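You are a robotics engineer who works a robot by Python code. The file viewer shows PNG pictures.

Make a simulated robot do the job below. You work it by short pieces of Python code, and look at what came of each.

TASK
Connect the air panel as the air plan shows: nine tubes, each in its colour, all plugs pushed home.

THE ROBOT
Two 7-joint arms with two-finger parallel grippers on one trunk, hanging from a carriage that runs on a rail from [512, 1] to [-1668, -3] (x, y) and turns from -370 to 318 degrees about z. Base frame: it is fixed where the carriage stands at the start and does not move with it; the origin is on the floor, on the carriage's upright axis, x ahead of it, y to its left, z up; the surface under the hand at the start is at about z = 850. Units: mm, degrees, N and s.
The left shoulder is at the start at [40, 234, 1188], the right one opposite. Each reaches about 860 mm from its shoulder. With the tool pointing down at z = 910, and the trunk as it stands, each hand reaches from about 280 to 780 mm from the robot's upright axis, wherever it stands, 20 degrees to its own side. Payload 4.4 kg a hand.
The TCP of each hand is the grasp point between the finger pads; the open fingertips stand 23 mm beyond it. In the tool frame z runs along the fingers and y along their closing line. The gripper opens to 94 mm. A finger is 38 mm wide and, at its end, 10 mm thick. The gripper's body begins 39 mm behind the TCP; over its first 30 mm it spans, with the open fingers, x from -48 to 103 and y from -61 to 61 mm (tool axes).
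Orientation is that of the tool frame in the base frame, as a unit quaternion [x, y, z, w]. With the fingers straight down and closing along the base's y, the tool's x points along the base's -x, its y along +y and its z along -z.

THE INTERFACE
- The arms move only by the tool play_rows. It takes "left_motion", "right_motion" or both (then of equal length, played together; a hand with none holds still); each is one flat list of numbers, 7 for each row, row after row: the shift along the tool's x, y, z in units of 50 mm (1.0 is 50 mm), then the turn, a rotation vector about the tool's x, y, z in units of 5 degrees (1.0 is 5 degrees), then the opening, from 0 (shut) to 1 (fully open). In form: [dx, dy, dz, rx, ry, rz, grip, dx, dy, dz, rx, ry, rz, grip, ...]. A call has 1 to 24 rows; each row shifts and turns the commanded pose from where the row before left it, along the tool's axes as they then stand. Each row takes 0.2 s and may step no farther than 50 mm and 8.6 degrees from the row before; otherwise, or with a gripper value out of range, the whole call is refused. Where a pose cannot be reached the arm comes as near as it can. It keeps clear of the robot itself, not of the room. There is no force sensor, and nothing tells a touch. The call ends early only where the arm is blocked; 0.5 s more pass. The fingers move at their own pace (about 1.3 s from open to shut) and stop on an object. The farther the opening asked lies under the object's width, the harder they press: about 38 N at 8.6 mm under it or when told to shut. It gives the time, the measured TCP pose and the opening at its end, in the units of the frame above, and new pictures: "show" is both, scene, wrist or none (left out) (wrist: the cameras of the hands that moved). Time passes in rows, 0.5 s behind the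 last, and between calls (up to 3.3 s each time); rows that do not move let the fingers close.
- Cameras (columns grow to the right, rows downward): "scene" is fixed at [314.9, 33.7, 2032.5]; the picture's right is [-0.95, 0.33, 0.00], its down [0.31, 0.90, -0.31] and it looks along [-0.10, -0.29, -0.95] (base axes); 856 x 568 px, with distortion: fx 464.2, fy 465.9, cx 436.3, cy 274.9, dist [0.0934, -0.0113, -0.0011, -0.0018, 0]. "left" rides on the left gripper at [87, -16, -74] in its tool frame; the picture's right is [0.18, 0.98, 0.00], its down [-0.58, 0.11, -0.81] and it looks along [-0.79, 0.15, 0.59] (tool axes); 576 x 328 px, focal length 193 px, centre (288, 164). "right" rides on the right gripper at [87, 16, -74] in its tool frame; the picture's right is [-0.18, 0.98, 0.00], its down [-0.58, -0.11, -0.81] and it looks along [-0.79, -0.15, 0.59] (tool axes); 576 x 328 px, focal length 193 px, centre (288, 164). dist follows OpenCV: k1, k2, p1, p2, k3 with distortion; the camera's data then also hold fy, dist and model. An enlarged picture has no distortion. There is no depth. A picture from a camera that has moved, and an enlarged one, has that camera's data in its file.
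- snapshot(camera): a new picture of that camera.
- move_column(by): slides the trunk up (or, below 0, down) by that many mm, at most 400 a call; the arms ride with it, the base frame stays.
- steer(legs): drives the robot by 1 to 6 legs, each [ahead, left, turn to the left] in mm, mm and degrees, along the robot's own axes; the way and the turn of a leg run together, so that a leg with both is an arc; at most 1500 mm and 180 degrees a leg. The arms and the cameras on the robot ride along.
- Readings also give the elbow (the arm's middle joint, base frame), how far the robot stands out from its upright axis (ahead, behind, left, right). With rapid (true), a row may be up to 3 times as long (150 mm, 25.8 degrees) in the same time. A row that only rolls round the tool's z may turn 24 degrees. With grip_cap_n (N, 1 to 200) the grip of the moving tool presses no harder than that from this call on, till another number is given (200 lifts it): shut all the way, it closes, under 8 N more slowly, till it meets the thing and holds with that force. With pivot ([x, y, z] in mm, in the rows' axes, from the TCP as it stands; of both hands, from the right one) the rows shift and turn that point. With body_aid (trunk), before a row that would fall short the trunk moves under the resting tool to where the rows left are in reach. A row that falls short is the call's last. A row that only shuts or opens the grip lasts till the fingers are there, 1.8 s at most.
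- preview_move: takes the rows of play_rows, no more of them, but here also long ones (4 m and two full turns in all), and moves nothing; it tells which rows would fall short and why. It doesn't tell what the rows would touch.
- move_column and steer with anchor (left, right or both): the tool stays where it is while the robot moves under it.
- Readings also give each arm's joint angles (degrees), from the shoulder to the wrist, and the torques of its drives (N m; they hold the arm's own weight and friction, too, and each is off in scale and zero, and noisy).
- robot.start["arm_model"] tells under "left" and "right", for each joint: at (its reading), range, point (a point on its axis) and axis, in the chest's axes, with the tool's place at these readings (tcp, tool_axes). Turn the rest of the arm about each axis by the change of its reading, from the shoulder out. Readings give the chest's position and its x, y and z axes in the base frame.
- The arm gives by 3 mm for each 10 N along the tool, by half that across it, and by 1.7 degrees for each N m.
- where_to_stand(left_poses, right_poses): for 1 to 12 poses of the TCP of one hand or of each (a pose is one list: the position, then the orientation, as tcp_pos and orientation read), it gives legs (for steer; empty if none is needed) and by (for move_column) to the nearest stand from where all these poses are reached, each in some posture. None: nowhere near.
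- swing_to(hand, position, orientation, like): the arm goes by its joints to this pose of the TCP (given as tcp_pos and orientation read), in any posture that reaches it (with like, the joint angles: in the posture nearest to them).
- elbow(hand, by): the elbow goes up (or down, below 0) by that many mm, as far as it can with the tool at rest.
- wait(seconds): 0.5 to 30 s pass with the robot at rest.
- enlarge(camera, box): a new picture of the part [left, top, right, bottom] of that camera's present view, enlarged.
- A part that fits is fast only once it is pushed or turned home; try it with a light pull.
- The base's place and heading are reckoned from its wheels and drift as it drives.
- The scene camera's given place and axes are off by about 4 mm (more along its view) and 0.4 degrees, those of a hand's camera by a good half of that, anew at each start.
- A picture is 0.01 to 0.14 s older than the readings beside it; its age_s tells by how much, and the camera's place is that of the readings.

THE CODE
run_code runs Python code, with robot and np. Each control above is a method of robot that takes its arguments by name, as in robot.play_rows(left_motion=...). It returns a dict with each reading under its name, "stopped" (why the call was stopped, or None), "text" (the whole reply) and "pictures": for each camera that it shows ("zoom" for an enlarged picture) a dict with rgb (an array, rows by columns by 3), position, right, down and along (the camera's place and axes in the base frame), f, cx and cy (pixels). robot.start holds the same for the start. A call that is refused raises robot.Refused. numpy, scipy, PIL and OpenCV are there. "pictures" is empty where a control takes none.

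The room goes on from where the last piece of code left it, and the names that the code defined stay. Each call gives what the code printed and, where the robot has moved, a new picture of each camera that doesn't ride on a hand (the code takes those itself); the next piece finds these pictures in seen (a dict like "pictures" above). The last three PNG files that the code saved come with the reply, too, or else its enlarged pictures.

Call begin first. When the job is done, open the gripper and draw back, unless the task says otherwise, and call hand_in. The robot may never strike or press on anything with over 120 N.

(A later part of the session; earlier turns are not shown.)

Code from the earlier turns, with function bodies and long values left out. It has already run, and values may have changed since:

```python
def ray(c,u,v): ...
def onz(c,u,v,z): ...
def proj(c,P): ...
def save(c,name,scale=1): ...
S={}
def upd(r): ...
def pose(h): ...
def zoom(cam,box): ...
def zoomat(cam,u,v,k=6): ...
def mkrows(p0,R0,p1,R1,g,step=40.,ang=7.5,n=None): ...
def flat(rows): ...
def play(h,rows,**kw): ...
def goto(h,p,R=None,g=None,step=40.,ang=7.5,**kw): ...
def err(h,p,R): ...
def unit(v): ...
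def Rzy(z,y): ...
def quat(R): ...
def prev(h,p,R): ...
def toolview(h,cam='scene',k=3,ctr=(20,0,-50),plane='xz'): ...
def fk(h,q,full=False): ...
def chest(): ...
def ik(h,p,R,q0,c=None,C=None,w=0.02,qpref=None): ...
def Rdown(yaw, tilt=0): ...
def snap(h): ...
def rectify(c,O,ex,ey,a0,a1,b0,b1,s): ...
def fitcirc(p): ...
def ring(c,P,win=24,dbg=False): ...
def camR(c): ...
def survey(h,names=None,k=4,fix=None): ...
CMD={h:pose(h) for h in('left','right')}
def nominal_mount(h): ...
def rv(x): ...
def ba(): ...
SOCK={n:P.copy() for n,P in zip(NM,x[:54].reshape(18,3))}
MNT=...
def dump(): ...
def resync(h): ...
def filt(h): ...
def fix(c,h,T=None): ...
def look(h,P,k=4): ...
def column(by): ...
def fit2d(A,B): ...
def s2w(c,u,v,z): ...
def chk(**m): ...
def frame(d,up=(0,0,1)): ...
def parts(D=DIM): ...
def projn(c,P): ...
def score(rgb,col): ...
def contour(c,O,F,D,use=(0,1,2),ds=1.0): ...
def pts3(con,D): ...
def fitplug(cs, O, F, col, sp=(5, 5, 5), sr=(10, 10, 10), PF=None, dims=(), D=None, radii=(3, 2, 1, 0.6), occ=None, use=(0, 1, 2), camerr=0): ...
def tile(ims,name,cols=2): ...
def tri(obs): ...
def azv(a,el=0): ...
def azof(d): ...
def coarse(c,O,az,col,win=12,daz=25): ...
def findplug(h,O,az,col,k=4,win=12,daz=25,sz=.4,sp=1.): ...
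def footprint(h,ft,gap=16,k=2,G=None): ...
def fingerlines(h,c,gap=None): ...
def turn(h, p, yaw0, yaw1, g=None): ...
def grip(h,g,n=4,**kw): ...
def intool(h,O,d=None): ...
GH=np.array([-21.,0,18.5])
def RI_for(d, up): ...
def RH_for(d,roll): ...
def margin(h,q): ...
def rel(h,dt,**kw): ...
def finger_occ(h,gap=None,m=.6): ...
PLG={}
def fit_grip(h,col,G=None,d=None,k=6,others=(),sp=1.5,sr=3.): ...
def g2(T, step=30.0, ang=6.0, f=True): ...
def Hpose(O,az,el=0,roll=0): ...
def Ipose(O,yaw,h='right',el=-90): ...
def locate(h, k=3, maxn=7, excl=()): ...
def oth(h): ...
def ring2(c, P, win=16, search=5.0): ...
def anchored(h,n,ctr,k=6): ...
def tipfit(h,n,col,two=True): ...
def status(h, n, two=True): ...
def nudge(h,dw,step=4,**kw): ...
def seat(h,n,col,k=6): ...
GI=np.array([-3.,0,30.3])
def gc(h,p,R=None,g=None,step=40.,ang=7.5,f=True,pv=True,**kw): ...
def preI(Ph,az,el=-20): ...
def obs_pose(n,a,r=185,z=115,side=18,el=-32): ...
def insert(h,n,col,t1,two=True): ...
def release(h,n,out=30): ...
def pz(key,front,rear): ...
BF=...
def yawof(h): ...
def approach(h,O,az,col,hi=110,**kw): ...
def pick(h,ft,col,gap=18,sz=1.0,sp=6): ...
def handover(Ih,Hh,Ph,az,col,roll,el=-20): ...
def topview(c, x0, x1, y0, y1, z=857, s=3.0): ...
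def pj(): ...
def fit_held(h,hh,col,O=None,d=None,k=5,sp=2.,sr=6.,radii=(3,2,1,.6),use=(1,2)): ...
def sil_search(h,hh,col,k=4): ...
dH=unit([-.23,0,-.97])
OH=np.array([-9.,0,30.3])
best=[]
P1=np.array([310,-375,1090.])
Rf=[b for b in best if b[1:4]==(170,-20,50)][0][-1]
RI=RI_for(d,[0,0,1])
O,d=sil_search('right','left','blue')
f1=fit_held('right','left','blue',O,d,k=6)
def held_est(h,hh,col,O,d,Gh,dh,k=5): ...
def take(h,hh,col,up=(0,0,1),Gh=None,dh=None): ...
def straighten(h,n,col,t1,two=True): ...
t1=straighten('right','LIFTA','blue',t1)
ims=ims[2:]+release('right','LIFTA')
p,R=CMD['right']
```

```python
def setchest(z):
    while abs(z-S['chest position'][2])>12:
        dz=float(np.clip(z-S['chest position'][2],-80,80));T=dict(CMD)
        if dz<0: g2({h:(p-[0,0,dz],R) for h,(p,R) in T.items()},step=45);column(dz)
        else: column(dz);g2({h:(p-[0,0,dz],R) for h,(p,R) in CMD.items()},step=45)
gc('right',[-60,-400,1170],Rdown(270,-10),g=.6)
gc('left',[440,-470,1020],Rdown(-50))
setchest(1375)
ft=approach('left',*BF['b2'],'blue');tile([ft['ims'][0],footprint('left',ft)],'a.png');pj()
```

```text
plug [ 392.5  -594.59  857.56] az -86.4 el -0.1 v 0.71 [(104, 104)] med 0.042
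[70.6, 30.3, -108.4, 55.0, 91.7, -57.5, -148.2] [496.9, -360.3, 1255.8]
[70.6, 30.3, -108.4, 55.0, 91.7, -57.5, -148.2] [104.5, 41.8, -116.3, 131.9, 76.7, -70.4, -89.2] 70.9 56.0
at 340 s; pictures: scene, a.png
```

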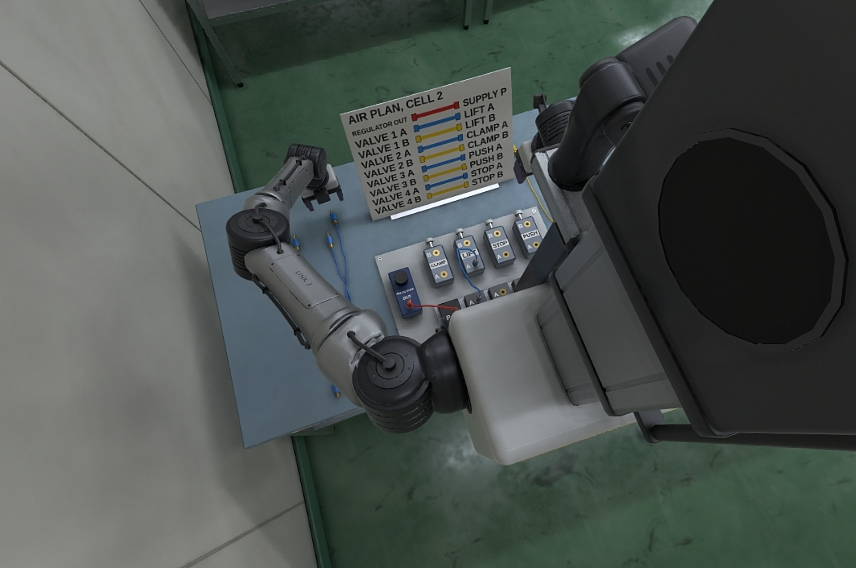

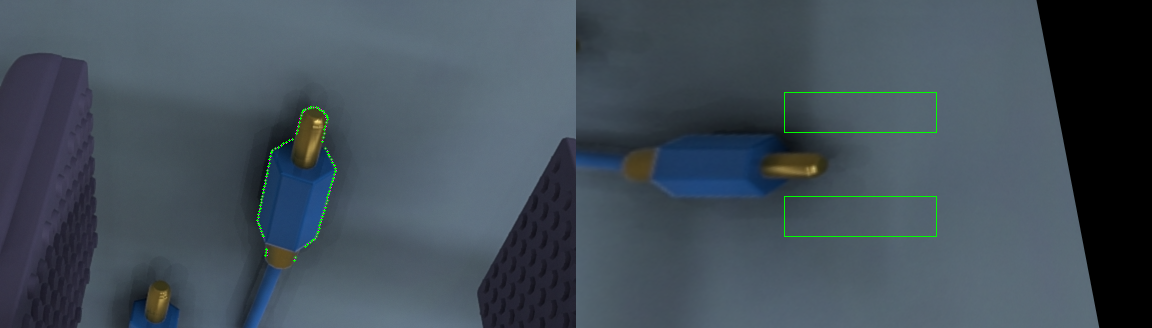

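```python
GH=np.array([-21.,0,18.])
f=pick('left',ft,'blue')
gc('left',CMD['left'][0]+[15,20,90],step=25)
ims=handover('right','left',[440,-480,1020.],-35,'blue',-10)
gc('left',[490,-300,990],Rdown(30),g=1)
gc('left',[435,-190,935],Rdown(75))
c=look('left',np.array([435,-180,857.]),2)
tile(ims[1:],'b.png');save(topview(c,330,540,-270,-100),'a.png');pj()
```

```text
plug [ 392.1  -594.66  857.4 ] az -86.6 el -0.2 v 0.72 [(103, 103)] med 0.031
  gap 4.6
handover [77.6, 62.5, -106.4, 91.8, 107.1, -55.6, -103.4] [81.1, -11.7, -113.3, 87.7, 12.9, -43.0, -89.8] 4.6
in holder [-21.2    0.75  17.26] [ 1.    0.02 -0.07] in taker [-42.32   0.27 104.67] [0.24 0.   0.97] [(79, 82)] med 0.031
in holder [-20.32  -0.11  18.15] [ 1.    0.02 -0.09] in taker [-4.09 -0.79 32.93] [0.23 0.   0.97] [(84, 86)] med 0.032
  corr [ 0.05 -0.61  1.31]
  gap 13.3
grip [-4.08 -0.3  32.23] [ 0.24 -0.    0.97] theta 14.0 [(40, 117)] med 0.060 sd [0.9  0.17 0.82 0.44 0.82 2.33]
  PLG (array([-2.66, -0.08, 30.58]), array([ 0.24, -0.  ,  0.97]))
[50.6, 75.9, -115.6, 135.2, 30.4, -59.0, 65.8] [71.3, -17.8, -115.2, 68.9, 4.7, -33.7, -88.7] 93.8 13.3
at 367 s; pictures: scene, b.png, a.png
```

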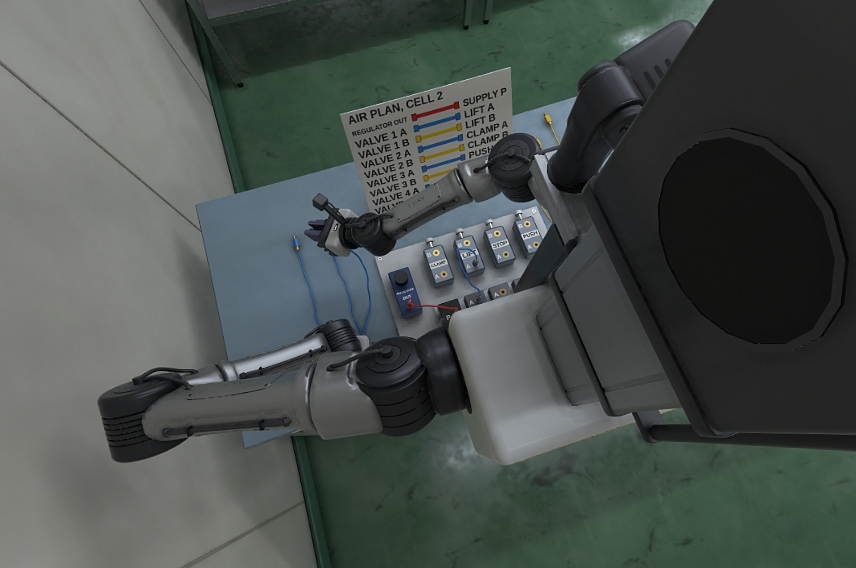

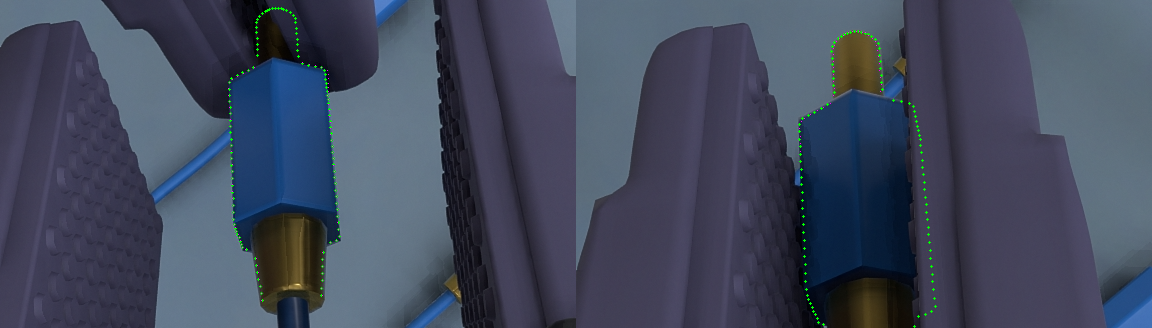

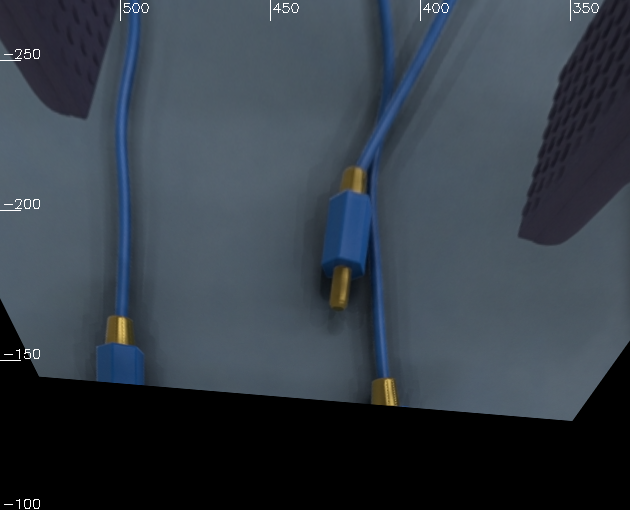

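```python
gc('right',CMD['right'][0]+[-10,40,0],step=10)
c=look('left',np.array([435,-170,857.]),2)
save(topview(c,330,540,-270,-100),'a.png')
```

```text
at 369 s; pictures: scene, a.png
```

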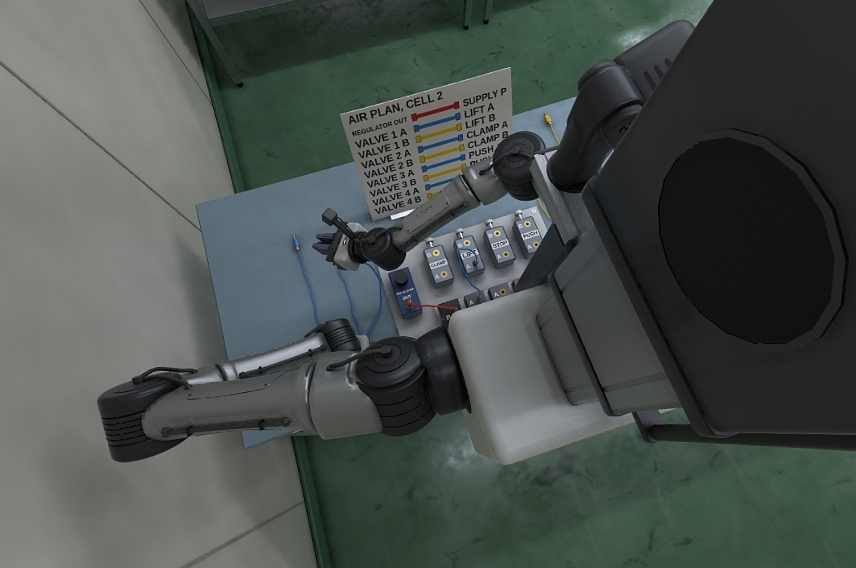

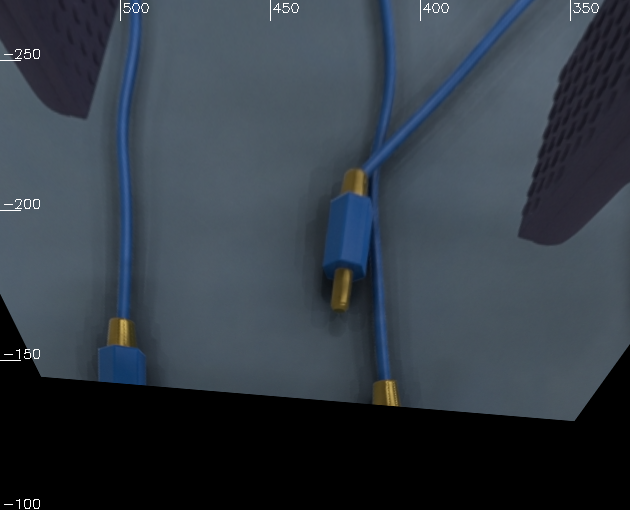

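```python
def relocate(h,ft,col,dest,az2,xg=8.,zg=20.3,gap=21):
    G=np.array([xg,0,zg]);O=ft['O'];az=ft['az'];R=Rdown(az)
    gc(h,O-R@G+[0,0,22],R,g=gap/94,step=20);grip(h,gap/94,4)
    gc(h,O-R@G,R,step=8);g=grip(h,0,6);print('  gap',g)
    if not 12<g<15.5: raise RuntimeError('bad body grip')
    gc(h,CMD[h][0]+[0,0,20],step=10);R=Rdown(az2);D=np.array([dest[0],dest[1],857.])
    gc(h,D-R@G+[0,0,20],R,step=20);gc(h,D-R@G+[0,0,.3],R,step=7,f=False)
    grip(h,gap/94,3);gc(h,CMD[h][0]+[0,0,30],step=12)
ft=approach('left',[426,-181,857],82,'blue',hi=55)
relocate('left',ft,'blue',[455,-200],60)
ft=approach('left',[455,-200,857],60,'blue',hi=45);tile([ft['ims'][0],footprint('left',ft)],'a.png')
```

```text
plug [ 426.08 -179.24  857.14] az 82.6 el -0.1 v 0.61 [(87, 105)] med 0.060
[44.5, 74.6, -115.7, 135.2, 23.1, -59.1, 77.3] [691.4, -126.9, 1275.4]
  gap 13.8
plug [ 455.11 -200.26  856.69] az 60.1 el -0.4 v 0.72 [(106, 106)] med 0.040
[51.9, 78.5, -119.8, 130.9, 29.0, -52.2, 48.3] [696.9, -116.5, 1303.6]
at 382 s; pictures: scene, a.png
```

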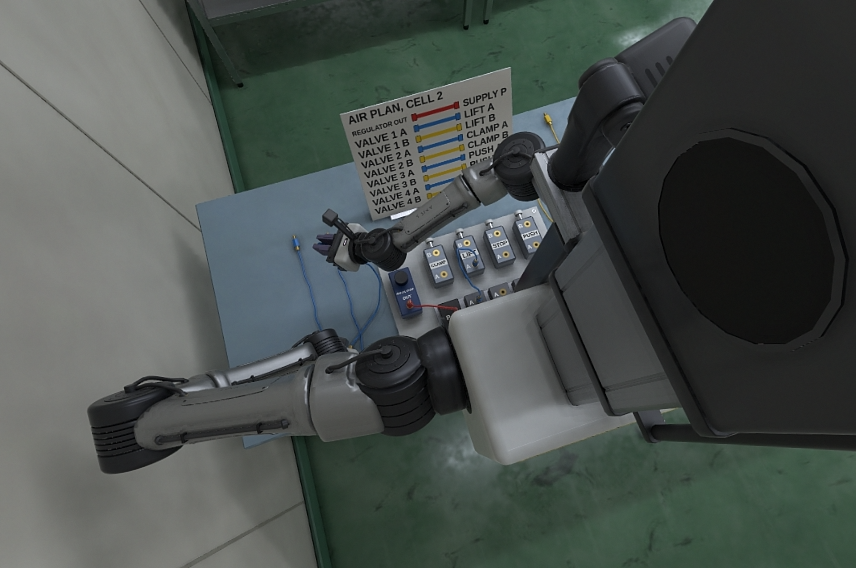

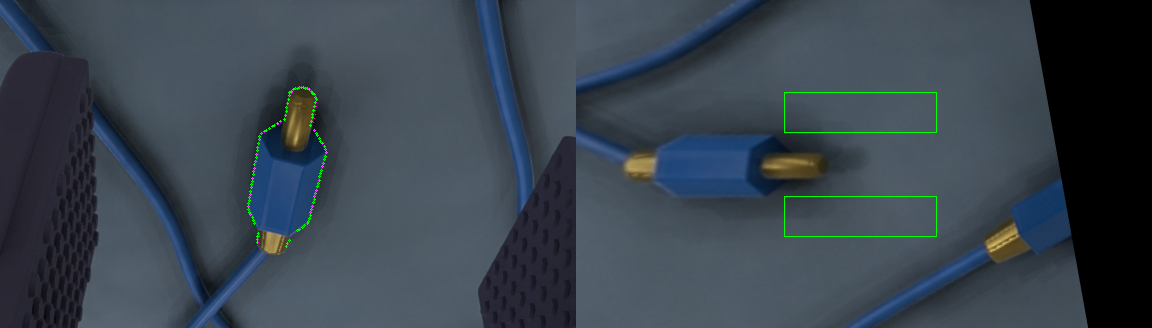

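```python
f=pick('left',ft,'blue')
column(165)
g2({'right':Ipose([260,-420,1170],275),'left':Hpose([480,-240,1130],35)});pj()
g2({'right':Ipose([90,-370,1170],210),'left':Hpose([400,-310,1160],10)});pj()
g2({'right':Ipose([0,-270,1130],160),'left':Hpose([300,-345,1170],-10)});pj()
g2({'right':Ipose(SOCK['V2A']+[-12,0,110],135),'left':Hpose([255,-365,1150],-10,0)})
g2({'right':Ipose(SOCK['V2A']+[0,0,32],135),'left':Hpose([235,-360,1120],-10,-3)});pj()
tile([snap('right'),snap('left')],'b.png')
t1=tipfit('right','V2A','blue');tile(t1['ims'],'a.png')
```

```text
plug [ 455.1  -201.05  855.58] az 60.0 el -1.0 v 0.71 [(105, 105)] med 0.026
  gap 4.8
[64.6, 87.5, -116.7, 133.6, 48.1, -56.1, 5.5] [77.1, -10.4, -105.3, 69.0, 96.0, -77.4, -107.2] 4.8 13.3
[73.8, 72.1, -114.2, 132.8, 57.2, -65.9, -10.2] [79.1, 24.0, -109.6, 113.0, 77.9, -59.9, -30.3] 4.8 13.3
[76.8, 53.1, -112.5, 129.1, 61.7, -70.8, -16.5] [61.9, 41.9, -110.2, 136.1, 39.1, -68.6, 33.1] 4.8 13.4
[70.0, 41.8, -110.8, 119.4, 59.1, -66.6, -13.0] [35.2, 29.3, -109.6, 106.0, 13.2, -61.7, 58.7] 4.8 13.4
tip-socket [ 0.57 -0.39 18.13] axis [ 0.01 -0.01 -1.  ] n [(35, 115), (63, 107)] med 0.086 grip [-2.68 -0.14 31.45] rings [(array([-0.33, -0.18]), 8.51), (array([-0.45,  0.51]), 8.48)]
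at 402 s; pictures: scene, b.png, a.png
```

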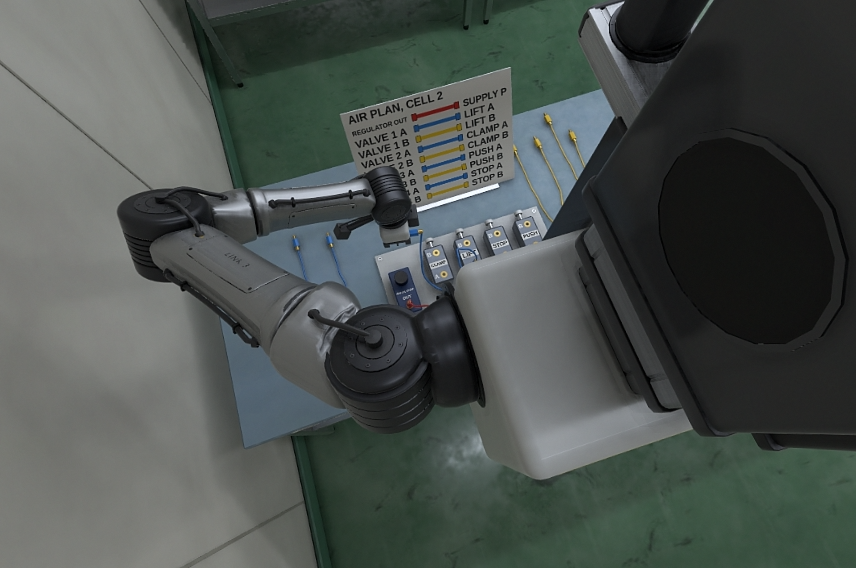

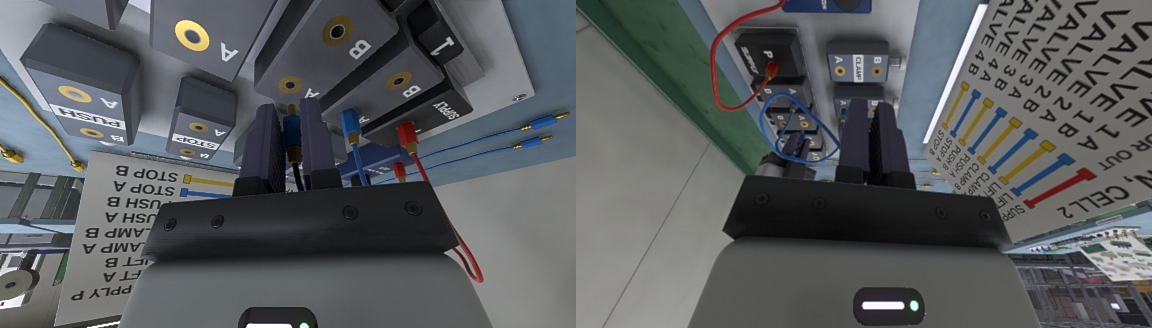

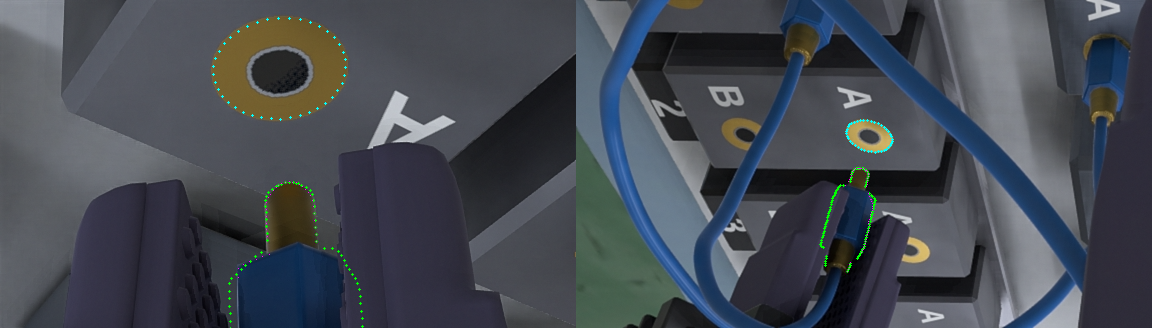

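```python
ims=insert('right','V2A','blue',t1)
ims=ims[2:3]+release('right','V2A')
p,R=CMD['right'];gc('right',p+[-40,10,100],R)
gc('right',[-60,-260,1150],Rdown(190,15),g=.6)
Ph=[255,-385,1140.]
gc('left',*Hpose(Ph,-35,-10,-10),step=20)
a=snap('right')
gc('right',[20,-310,1220],Rdown(270,-15))
gc('right',*preI(Ph,-35,-10),g=.6);pj()
tile(ims+[a,snap('right'),look('right',np.array(Ph),4)],'a.png')
```

```text
tip-socket [0.44 1.05 8.56] axis [ 0.01 -0.02 -1.  ] n [(31, 116), (51, 102)] med 0.076 grip [-2.51 -0.02 30.83] rings [(array([-0.89, -1.11]), 8.52), (array([-0.21,  0.52]), 8.5)]
  entry give [0.11 1.37 0.13]
  pushed: height of front above ring by reading -1.1 [ 0.61 -0.13  8.93] [4.26, 3.67, 0.0, -1.28, 0.76, -0.17, 0.02]
[74.7, 48.5, -112.8, 118.2, 63.1, -51.9, -45.7] [73.3, 13.3, -127.8, 122.8, -27.5, -62.5, -74.3] 4.8 56.4
at 421 s; pictures: scene, a.png
```

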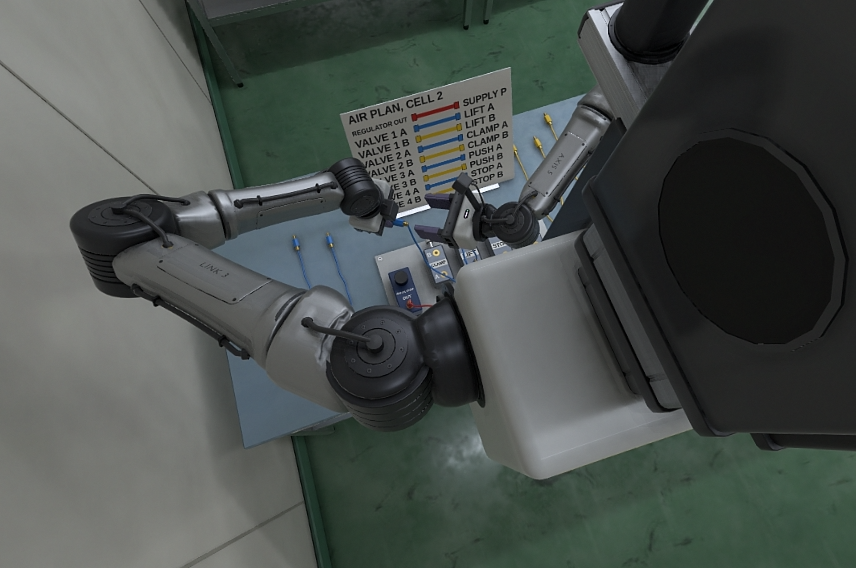

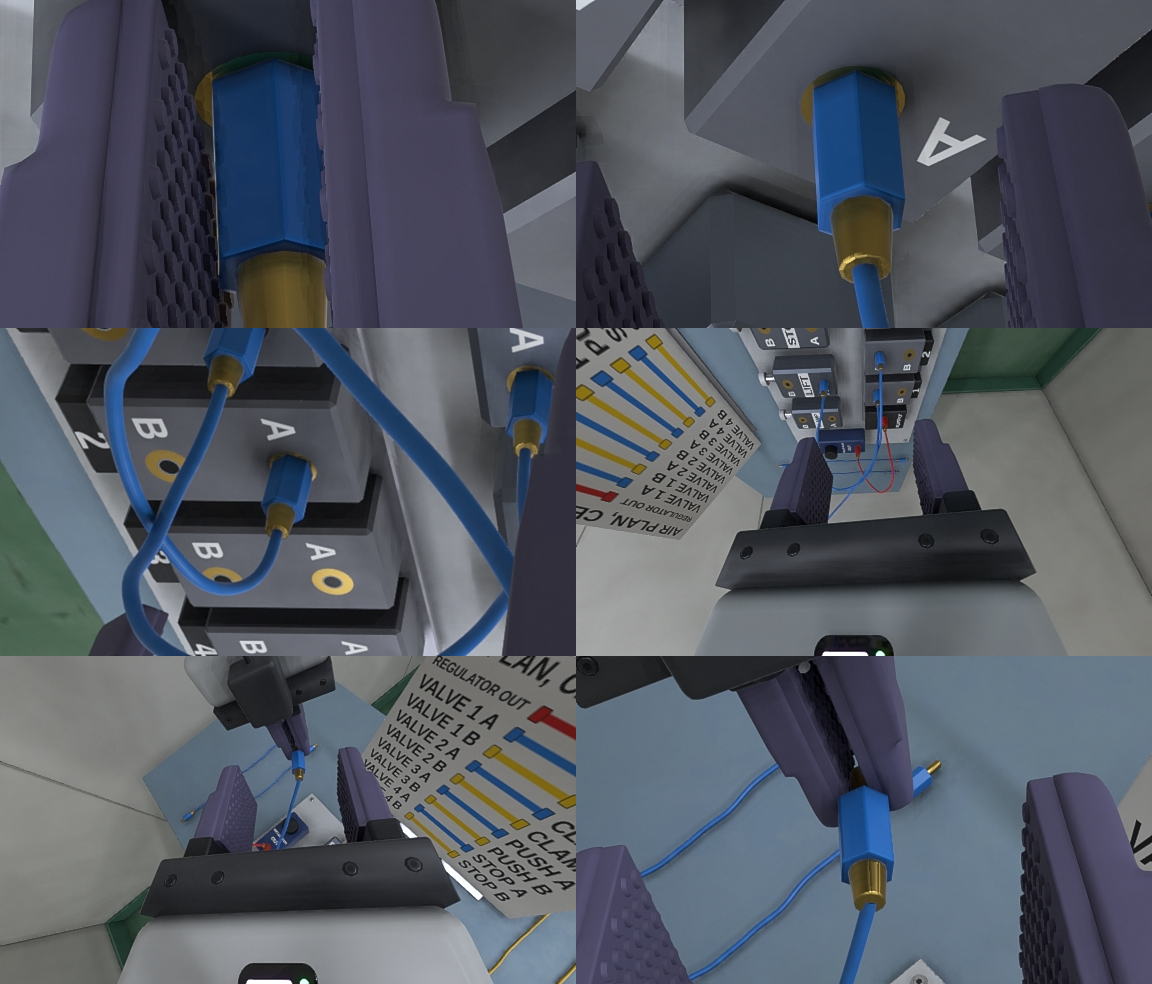

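```python
ims=take('right','left','blue')
gc('left',[390,-400,1150],Rdown(-10,15))
gc('right',*Ipose([195,-350,1130],305),step=25)
gc('right',*Ipose(SOCK['CLAMPA']+[15,-15,110],300),step=25)
gc('right',*Ipose(SOCK['CLAMPA']+[0,0,32],300),step=20)
gc('left',*obs_pose('CLAMPA',-8,r=205,side=22));pj()
t1=tipfit('right','CLAMPA','blue');tile(t1['ims']+[snap('right'),snap('left')],'a.png')
```

```text
in holder [-19.02   0.71  15.1 ] [ 1.    0.   -0.01] in taker [-39.27   0.19 106.8 ] [0.19 0.   0.98] [(80, 82)] med 0.057
in holder [-18.31  -0.27  16.73] [ 1.    0.   -0.02] in taker [-4.63 -0.56 33.23] [ 0.18 -0.    0.98] [(85, 86)] med 0.030
  corr [-0.38 -0.36  1.48]
  gap 13.2
grip [-4.28 -0.2  31.51] [ 0.2  -0.    0.98] theta 11.5 [(43, 115)] med 0.071 sd [0.84 0.15 0.75 0.4  0.57 1.35]
  PLG (array([-3.13, -0.02, 30.18]), array([ 0.2 , -0.  ,  0.98]))
[52.6, 60.6, -113.5, 100.3, 81.5, -12.9, -41.8] [55.7, -5.9, -123.2, 66.9, 75.4, -59.9, -125.3] 23.6 13.2
tip-socket [ 0.52  0.89 18.14] axis [ 0.01  0.   -1.  ] n [(42, 116), (42, 119)] med 0.083 grip [-3.77 -0.02 31.04] rings [(array([-0.59, -0.36]), 8.49), (array([-2.57,  0.79]), 8.42)]
at 439 s; pictures: scene, a.png
```

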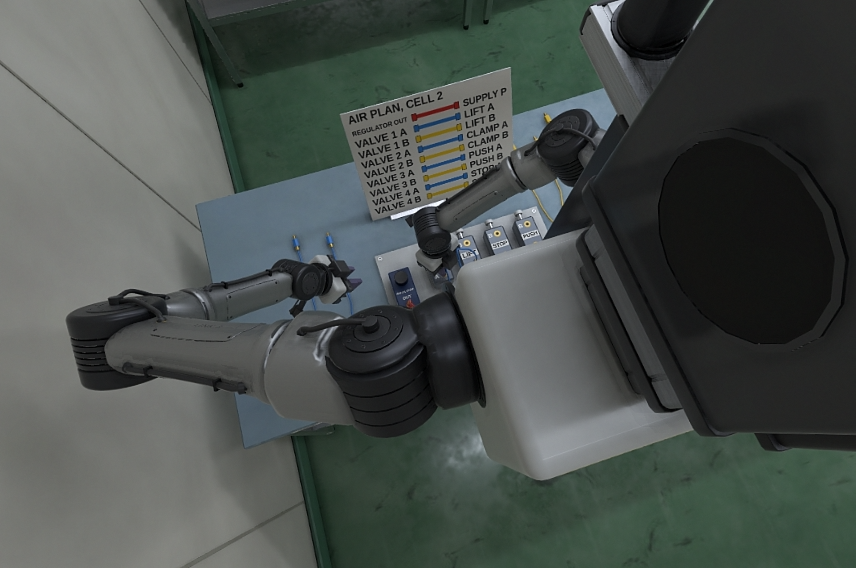

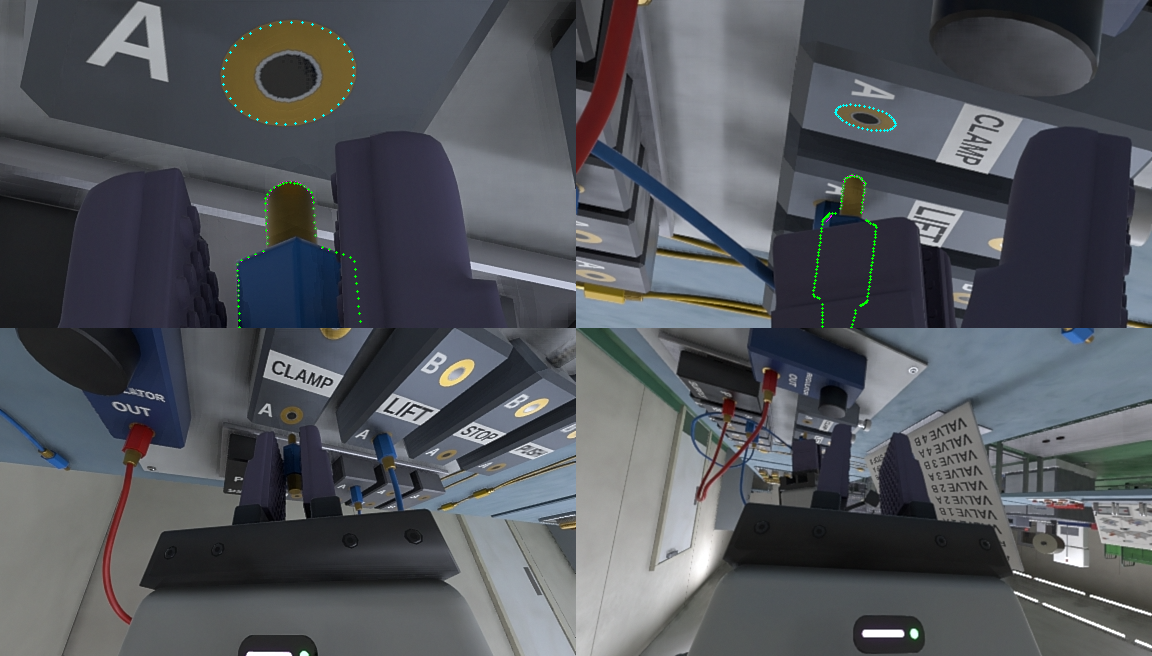

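```python
ims=insert('right','CLAMPA','blue',t1)
ims=ims[2:3]+release('right','CLAMPA')[:1]
p,R=CMD['right'];gc('right',p+[0,-40,130],R,g=1)
gc('right',[60,-440,1180],Rdown(270,0))
gc('right',[-90,-280,1110],Rdown(190,10))
gc('left',*Hpose([300,-330,1130],-25,0),g=1);pj()
tile(ims,'b.png')
a=look('right',np.array([80,-240,950.]),2);b=look('left',np.array([80,-240,950.]),2.5);tile([a,b],'a.png')
```

```text
tip-socket [ 0.25 -0.4   8.33] axis [ 0.    0.01 -1.  ] n [(25, 115), (39, 119)] med 0.086 grip [-3.05  0.09 30.55] rings [(array([-0.65, -0.6 ]), 8.42), (array([0.34, 2.42]), 8.34)]
  entry give [0.33 0.64 0.92]
  pushed: height of front above ring by reading -1.5 [ 0.03 -0.36  8.52] [10.22, -2.47, 1.75, -2.07, -1.13, 1.8, 0.09]
[73.4, 51.2, -115.8, 126.3, 56.3, -67.3, -29.6] [58.7, 52.7, -109.5, 127.7, 47.8, -60.5, -15.3] 93.9 93.9
at 454 s; pictures: scene, b.png, a.png
```

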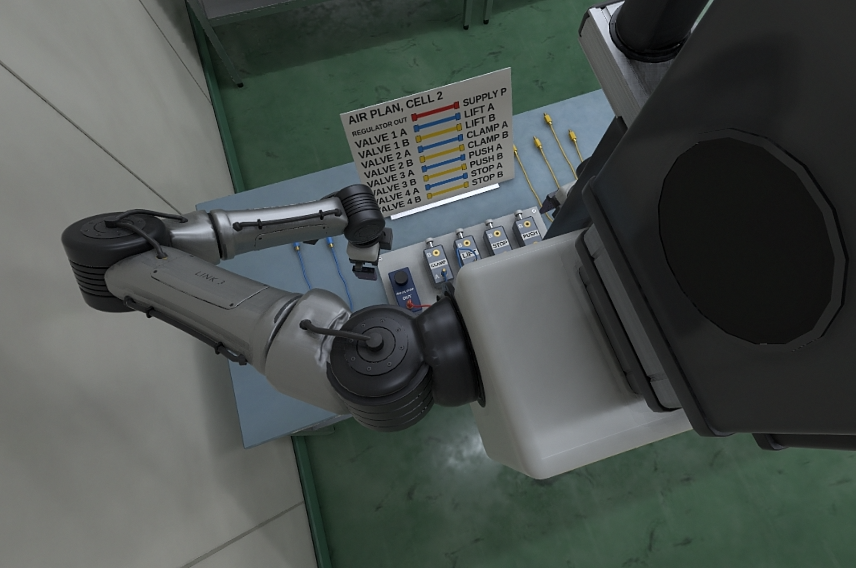

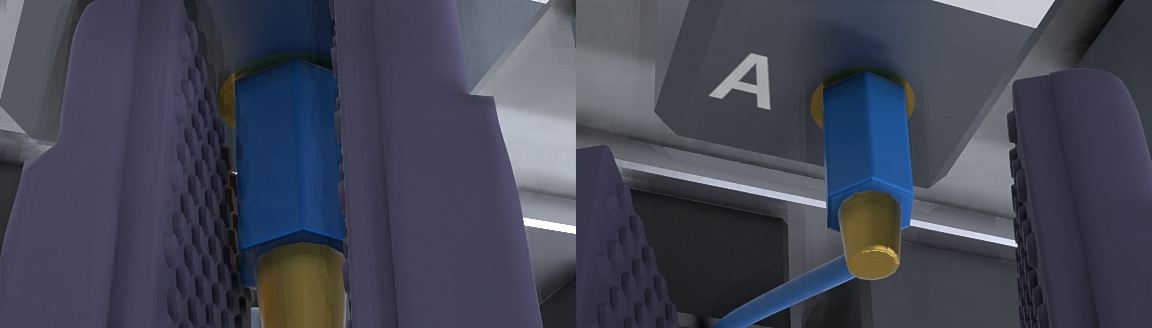

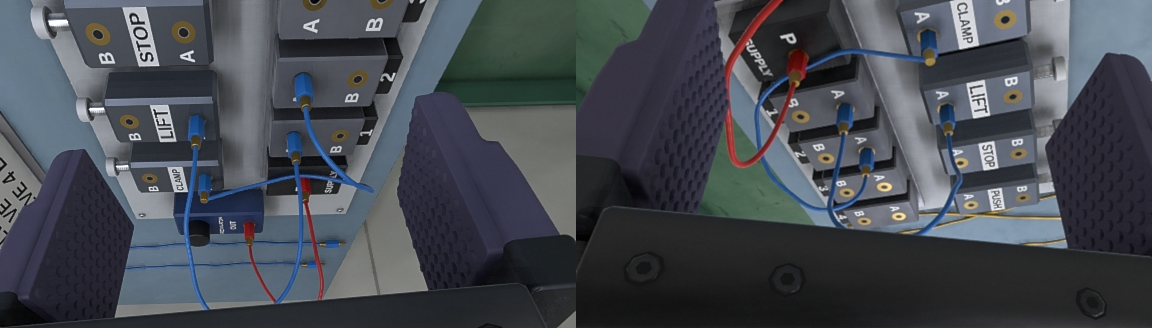

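```python
gc('right',[-80,-400,1170],Rdown(270,-10),g=.6)
gc('left',[440,-470,1080],Rdown(-50))
setchest(1385)
ft=approach('left',*BF['b3'],'blue');fp=footprint('left',ft)
f=pick('left',ft,'blue')
gc('left',CMD['left'][0]+[10,-10,90],step=25)
ims=handover('right','left',[430,-490,1020.],-35,'blue',-10)
gc('left',[490,-300,990],Rdown(30),g=1)
gc('left',[420,-185,935],Rdown(75))
c=look('left',np.array([410,-175,857.]),2)
tile([fp,ims[2]],'b.png');save(topview(c,310,520,-270,-100),'a.png');pj()
```

```text
plug [ 420.18 -532.73  857.07] az -89.8 el 0.6 v 0.79 [(108, 108)] med 0.046
[74.0, 39.5, -116.4, 73.3, 87.6, -52.0, -146.3] [549.4, -339.0, 1282.6]
plug [ 419.08 -531.75  856.63] az -89.5 el 0.1 v 0.74 [(107, 107)] med 0.036
  gap 4.4
handover [80.3, 59.6, -110.8, 89.9, 109.4, -53.7, -103.5] [78.7, -9.1, -111.5, 87.9, 11.9, -41.8, -93.3] 4.4
in holder [-19.79  -0.78  16.97] [ 1.    0.03 -0.05] in taker [-41.89  -1.16 105.99] [0.22 0.02 0.97] [(82, 82)] med 0.048
in holder [-18.77  -1.09  17.95] [ 1.    0.03 -0.05] in taker [-4.51 -0.32 33.97] [0.2  0.01 0.98] [(86, 87)] med 0.069
  corr [ 0.06 -0.08  1.84]
  gap 13.7
grip [-3.11 -0.42 29.94] [0.09 0.01 1.  ] theta 5.0 [(30, 106)] med 0.067 sd [0.86 0.17 0.74 0.44 0.74 1.71]
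  PLG (array([-3.21, -0.44, 30.05]), array([0.09, 0.01, 1.  ]))
[54.4, 71.5, -122.2, 134.7, 27.1, -59.4, 72.0] [69.1, -16.1, -112.9, 68.1, 4.4, -32.6, -92.1] 93.9 13.7
at 495 s; pictures: scene, b.png, a.png
```

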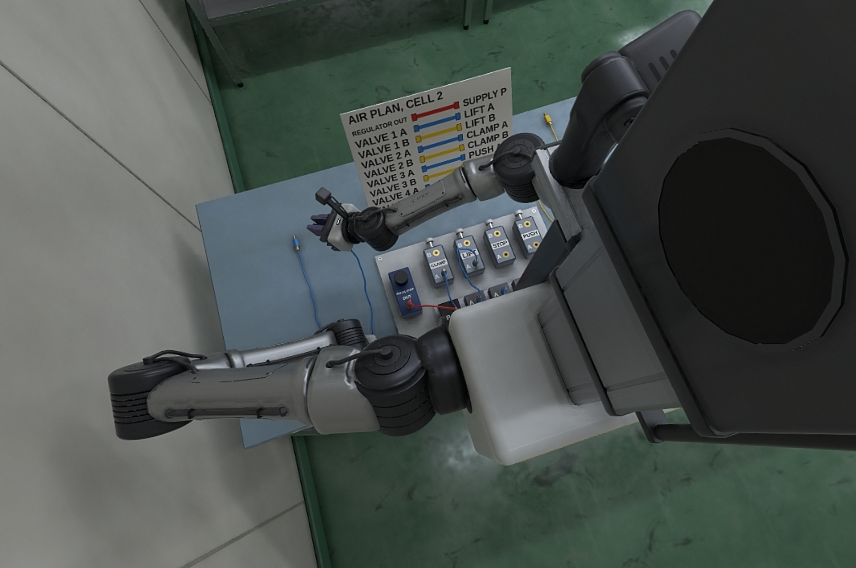

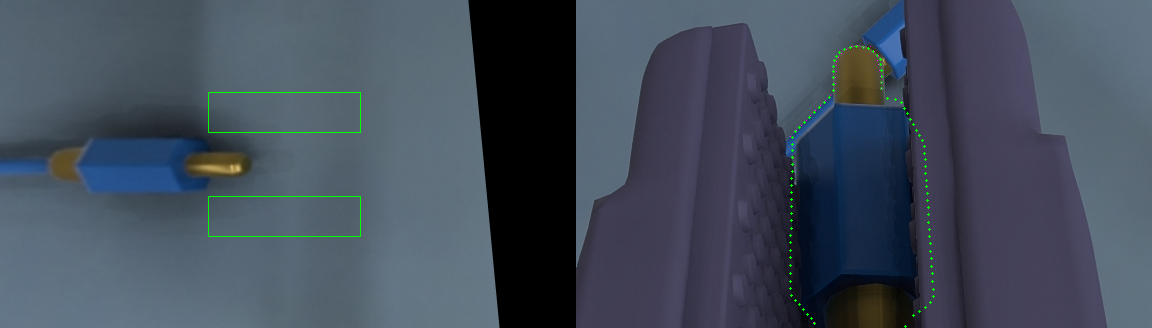

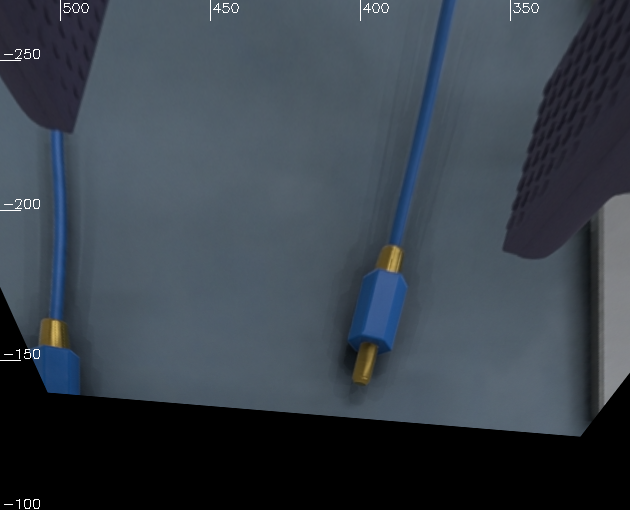

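```python
def regrip_est(h,col):
    f4=fit_grip(h,col);t,_=MNT[h];g,dd=PLG[h];u=unit(g-t);PLG[h]=(t+u*((GI-t)@u),dd);print('  PLG',PLG[h]);return f4['ims'][0]
ft=approach('left',[397,-155,857],77,'blue',hi=50)
f=pick('left',ft,'blue')
column(150);a=regrip_est('right','blue')
g2({'right':Ipose([260,-440,1170],275),'left':Hpose([460,-230,1120],35)});pj()
g2({'right':Ipose([70,-420,1170],215),'left':Hpose([380,-380,1150],0)});pj()
g2({'right':Ipose([-80,-340,1130],175),'left':Hpose([220,-440,1140],-20)});pj()
g2({'right':Ipose(SOCK['V3A']+[-15,0,110],125),'left':Hpose([110,-450,1130],-35,0)});pj()
g2({'right':Ipose(SOCK['V3A']+[0,0,32],120),'left':Hpose([85,-440,1110],-38,-6)});pj()
tile([a,f['ims'][0],snap('right'),snap('left')],'b.png')
t1=tipfit('right','V3A','blue');tile(t1['ims'],'a.png')
```

```text
plug [ 396.2  -155.07  856.92] az 75.8 el -0.1 v 0.74 [(107, 107)] med 0.034
[46.7, 68.2, -124.5, 136.4, 15.4, -62.6, 83.1] [674.5, -155.3, 1259.3]
plug [ 395.24 -155.57  856.26] az 75.6 el -0.7 v 0.73 [(106, 106)] med 0.035
  gap 4.5
grip [-4.86 -0.19 30.92] [ 0.2  -0.01  0.98] theta 11.6 [(38, 116)] med 0.051 sd [0.88 0.14 0.79 0.5  0.54 1.76]
  PLG (array([-3.73, -0.02, 29.65]), array([ 0.2 , -0.01,  0.98]))
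[67.2, 85.0, -122.4, 135.6, 43.5, -56.6, 11.7] [78.9, -11.1, -106.5, 66.3, 97.0, -76.5, -109.5] 4.5 13.7
[79.5, 61.9, -116.0, 121.1, 65.8, -63.4, -23.0] [84.0, 23.8, -112.5, 105.9, 85.7, -59.2, -43.9] 4.5 13.7
[78.7, 34.3, -112.1, 106.6, 71.6, -66.4, -30.7] [76.7, 51.4, -117.4, 127.4, 58.6, -55.1, -1.1] 4.5 13.5
[77.2, 17.6, -110.7, 94.8, 74.8, -67.2, -41.6] [40.9, 44.5, -109.7, 125.6, 15.9, -68.9, 65.3] 4.5 13.5
[74.2, 15.7, -110.0, 91.1, 77.6, -62.5, -47.3] [34.6, 37.7, -108.7, 110.5, 12.3, -62.7, 70.2] 4.5 13.5
tip-socket [ 0.65  1.16 19.22] axis [-0.01  0.02 -1.  ] n [(32, 115), (70, 106)] med 0.115 grip [-3.59 -0.08 29.42] rings [(array([-0.95, -0.7 ]), 8.46), (array([1.24, 1.42]), 8.43)]
at 518 s; pictures: scene, b.png, a.png
```

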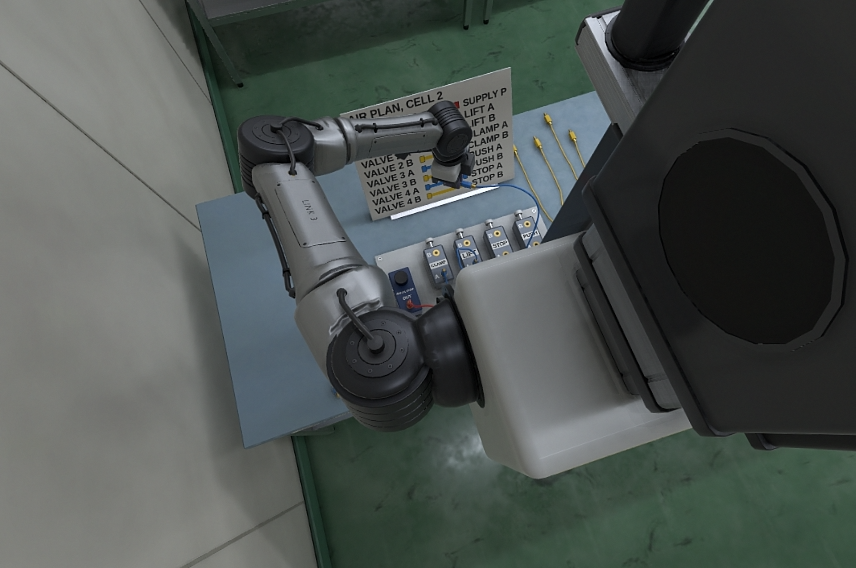

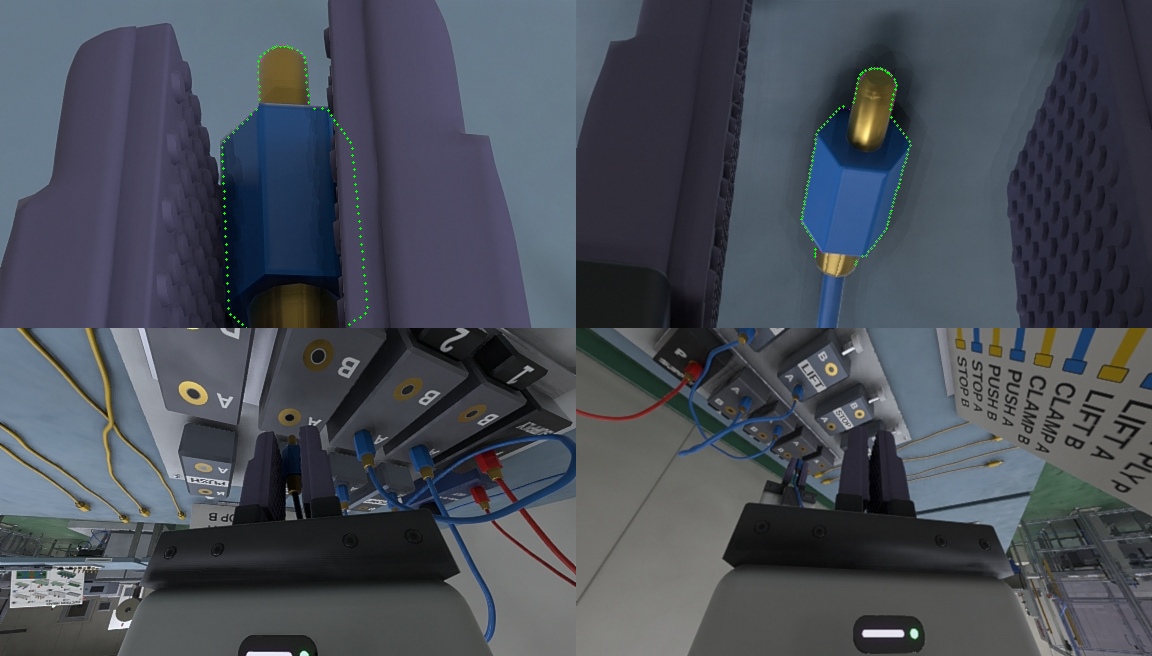

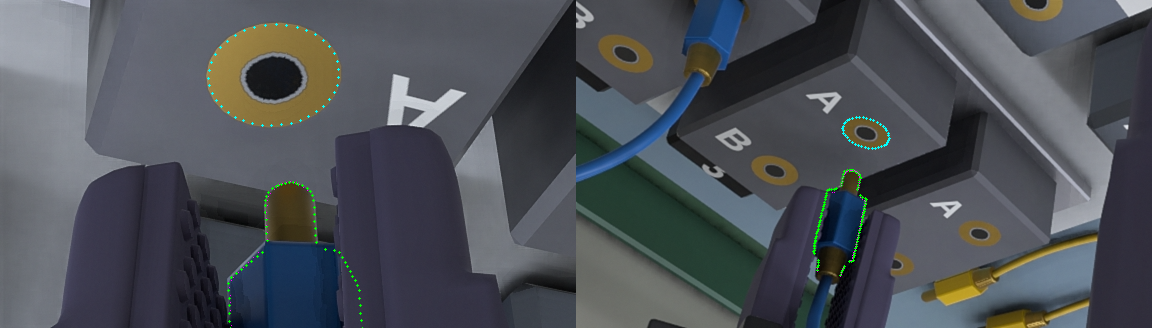

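```python
ims=insert('right','V3A','blue',t1)
ims=ims[2:3]+release('right','V3A')[1:]
p,R=CMD['right'];gc('right',p+[-50,0,110],R)
gc('right',[-130,-270,1170],Rdown(200,10),g=.6)
Ph=[90,-450,1120.]
gc('left',*Hpose(Ph,-45,-12,-10),step=20)
a=snap('right')
gc('right',[-90,-320,1210],Rdown(270,-15))
gc('right',*preI(Ph,-45,-12),g=.6);pj()
tile(ims+[a,look('right',np.array(Ph),4)],'a.png')
```

```text
tip-socket [0.1  0.15 9.21] axis [-0.  0. -1.] n [(30, 116), (62, 106)] med 0.086 grip [-2.47  0.15 27.95] rings [(array([-1.41,  0.23]), 8.36), (array([1.15, 1.42]), 8.44)]
  entry give [-0.86  1.16  0.56]
  pushed: height of front above ring by reading 1.1 [-0.06  0.46 11.06] [3.2, 4.98, 0.15, -2.02, 0.64, -0.1, 0.09]
[73.1, 21.2, -108.0, 93.9, 76.0, -52.8, -56.4] [68.6, 41.8, -121.8, 126.2, -34.5, -48.5, -77.2] 4.5 56.6
at 536 s; pictures: scene, a.png
```

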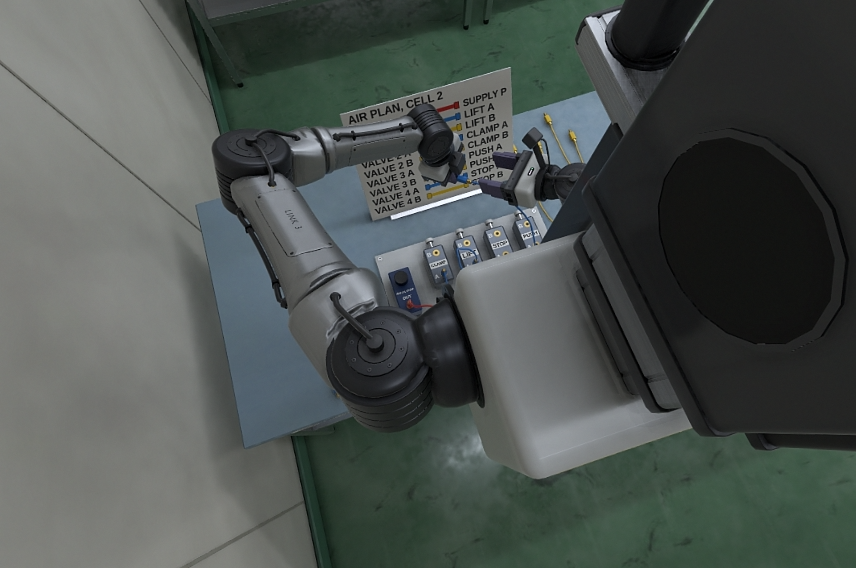

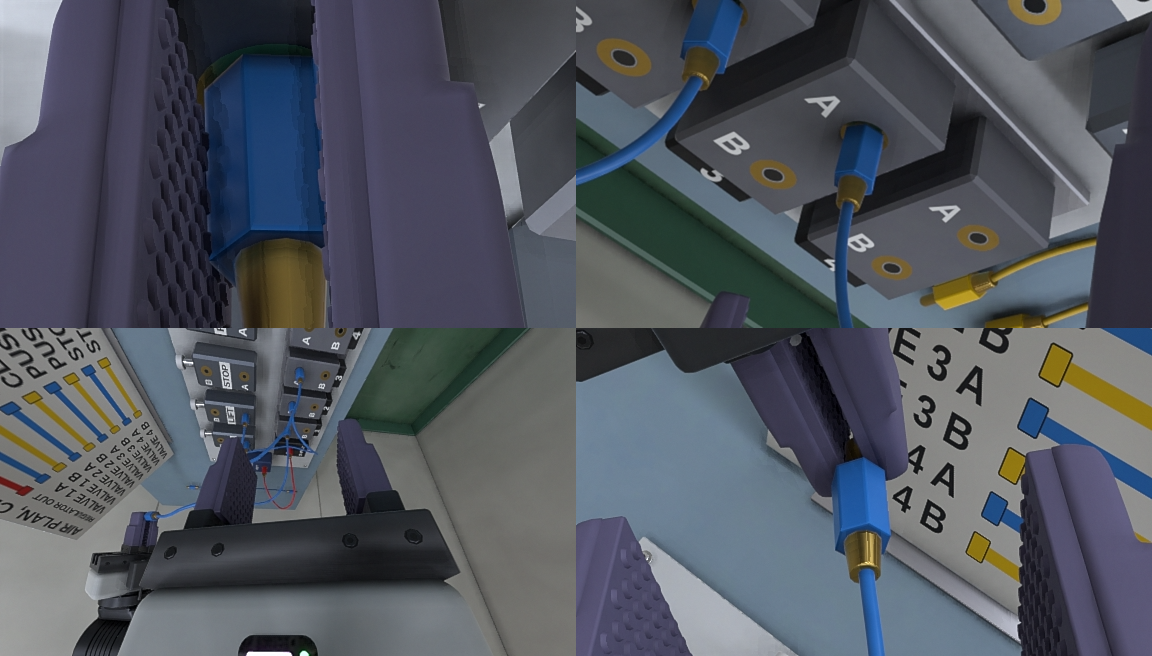

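```python
ims=take('right','left','blue')
gc('right',*Ipose([-30,-390,1110],285),step=25);a=regrip_est('right','blue')
gc('right',*Ipose(SOCK['PUSHA']+[0,-20,110],258),step=25)
gc('right',*Ipose(SOCK['PUSHA']+[0,0,32],258),step=20)
gc('left',*obs_pose('PUSHA',-42,r=195,z=125,side=22,el=-28));pj()
t1=tipfit('right','PUSHA','blue');tile(t1['ims']+[snap('right'),snap('left')],'a.png')
```

```text
in holder [-17.04  -1.04  15.9 ] [ 1.    0.   -0.04] in taker [-40.48  -1.12 109.2 ] [ 0.21 -0.    0.98] [(82, 82)] med 0.048
in holder [-17.69  -0.73  18.13] [ 1.    0.01 -0.06] in taker [-6.31  0.67 33.03] [0.21 0.   0.98] [(80, 86)] med 0.047
  corr [-1.43  0.93  0.59]
  gap 13.2
grip [-3.59 -0.02 30.3 ] [0.15 0.01 0.99] theta 8.5 [(36, 113)] med 0.057 sd [0.95 0.14 0.87 0.61 0.92 1.96]
  PLG (array([-3.33,  0.02, 30.01]), array([0.15, 0.01, 0.99]))
grip [-4.26 -0.22 30.81] [0.19 0.01 0.98] theta 11.0 [(57, 115)] med 0.078 sd [0.99 0.14 0.88 0.25 0.59 1.63]
  PLG (array([-3.45, -0.1 , 29.89]), array([0.19, 0.01, 0.98]))
[57.3, 15.2, -101.7, 72.7, 89.4, -44.7, -57.5] [60.5, 33.2, -124.9, 93.4, 66.0, -45.8, -94.7] 23.6 13.2
tip-socket [-0.54  2.55 18.54] axis [ 0.03  0.01 -1.  ] n [(36, 116), (43, 119)] med 0.115 grip [-3.57  0.59 30.49] rings [(array([ 0.23, -2.08]), 8.51), (array([ 0.09, -1.21]), 8.44)]
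at 552 s; pictures: scene, a.png
```

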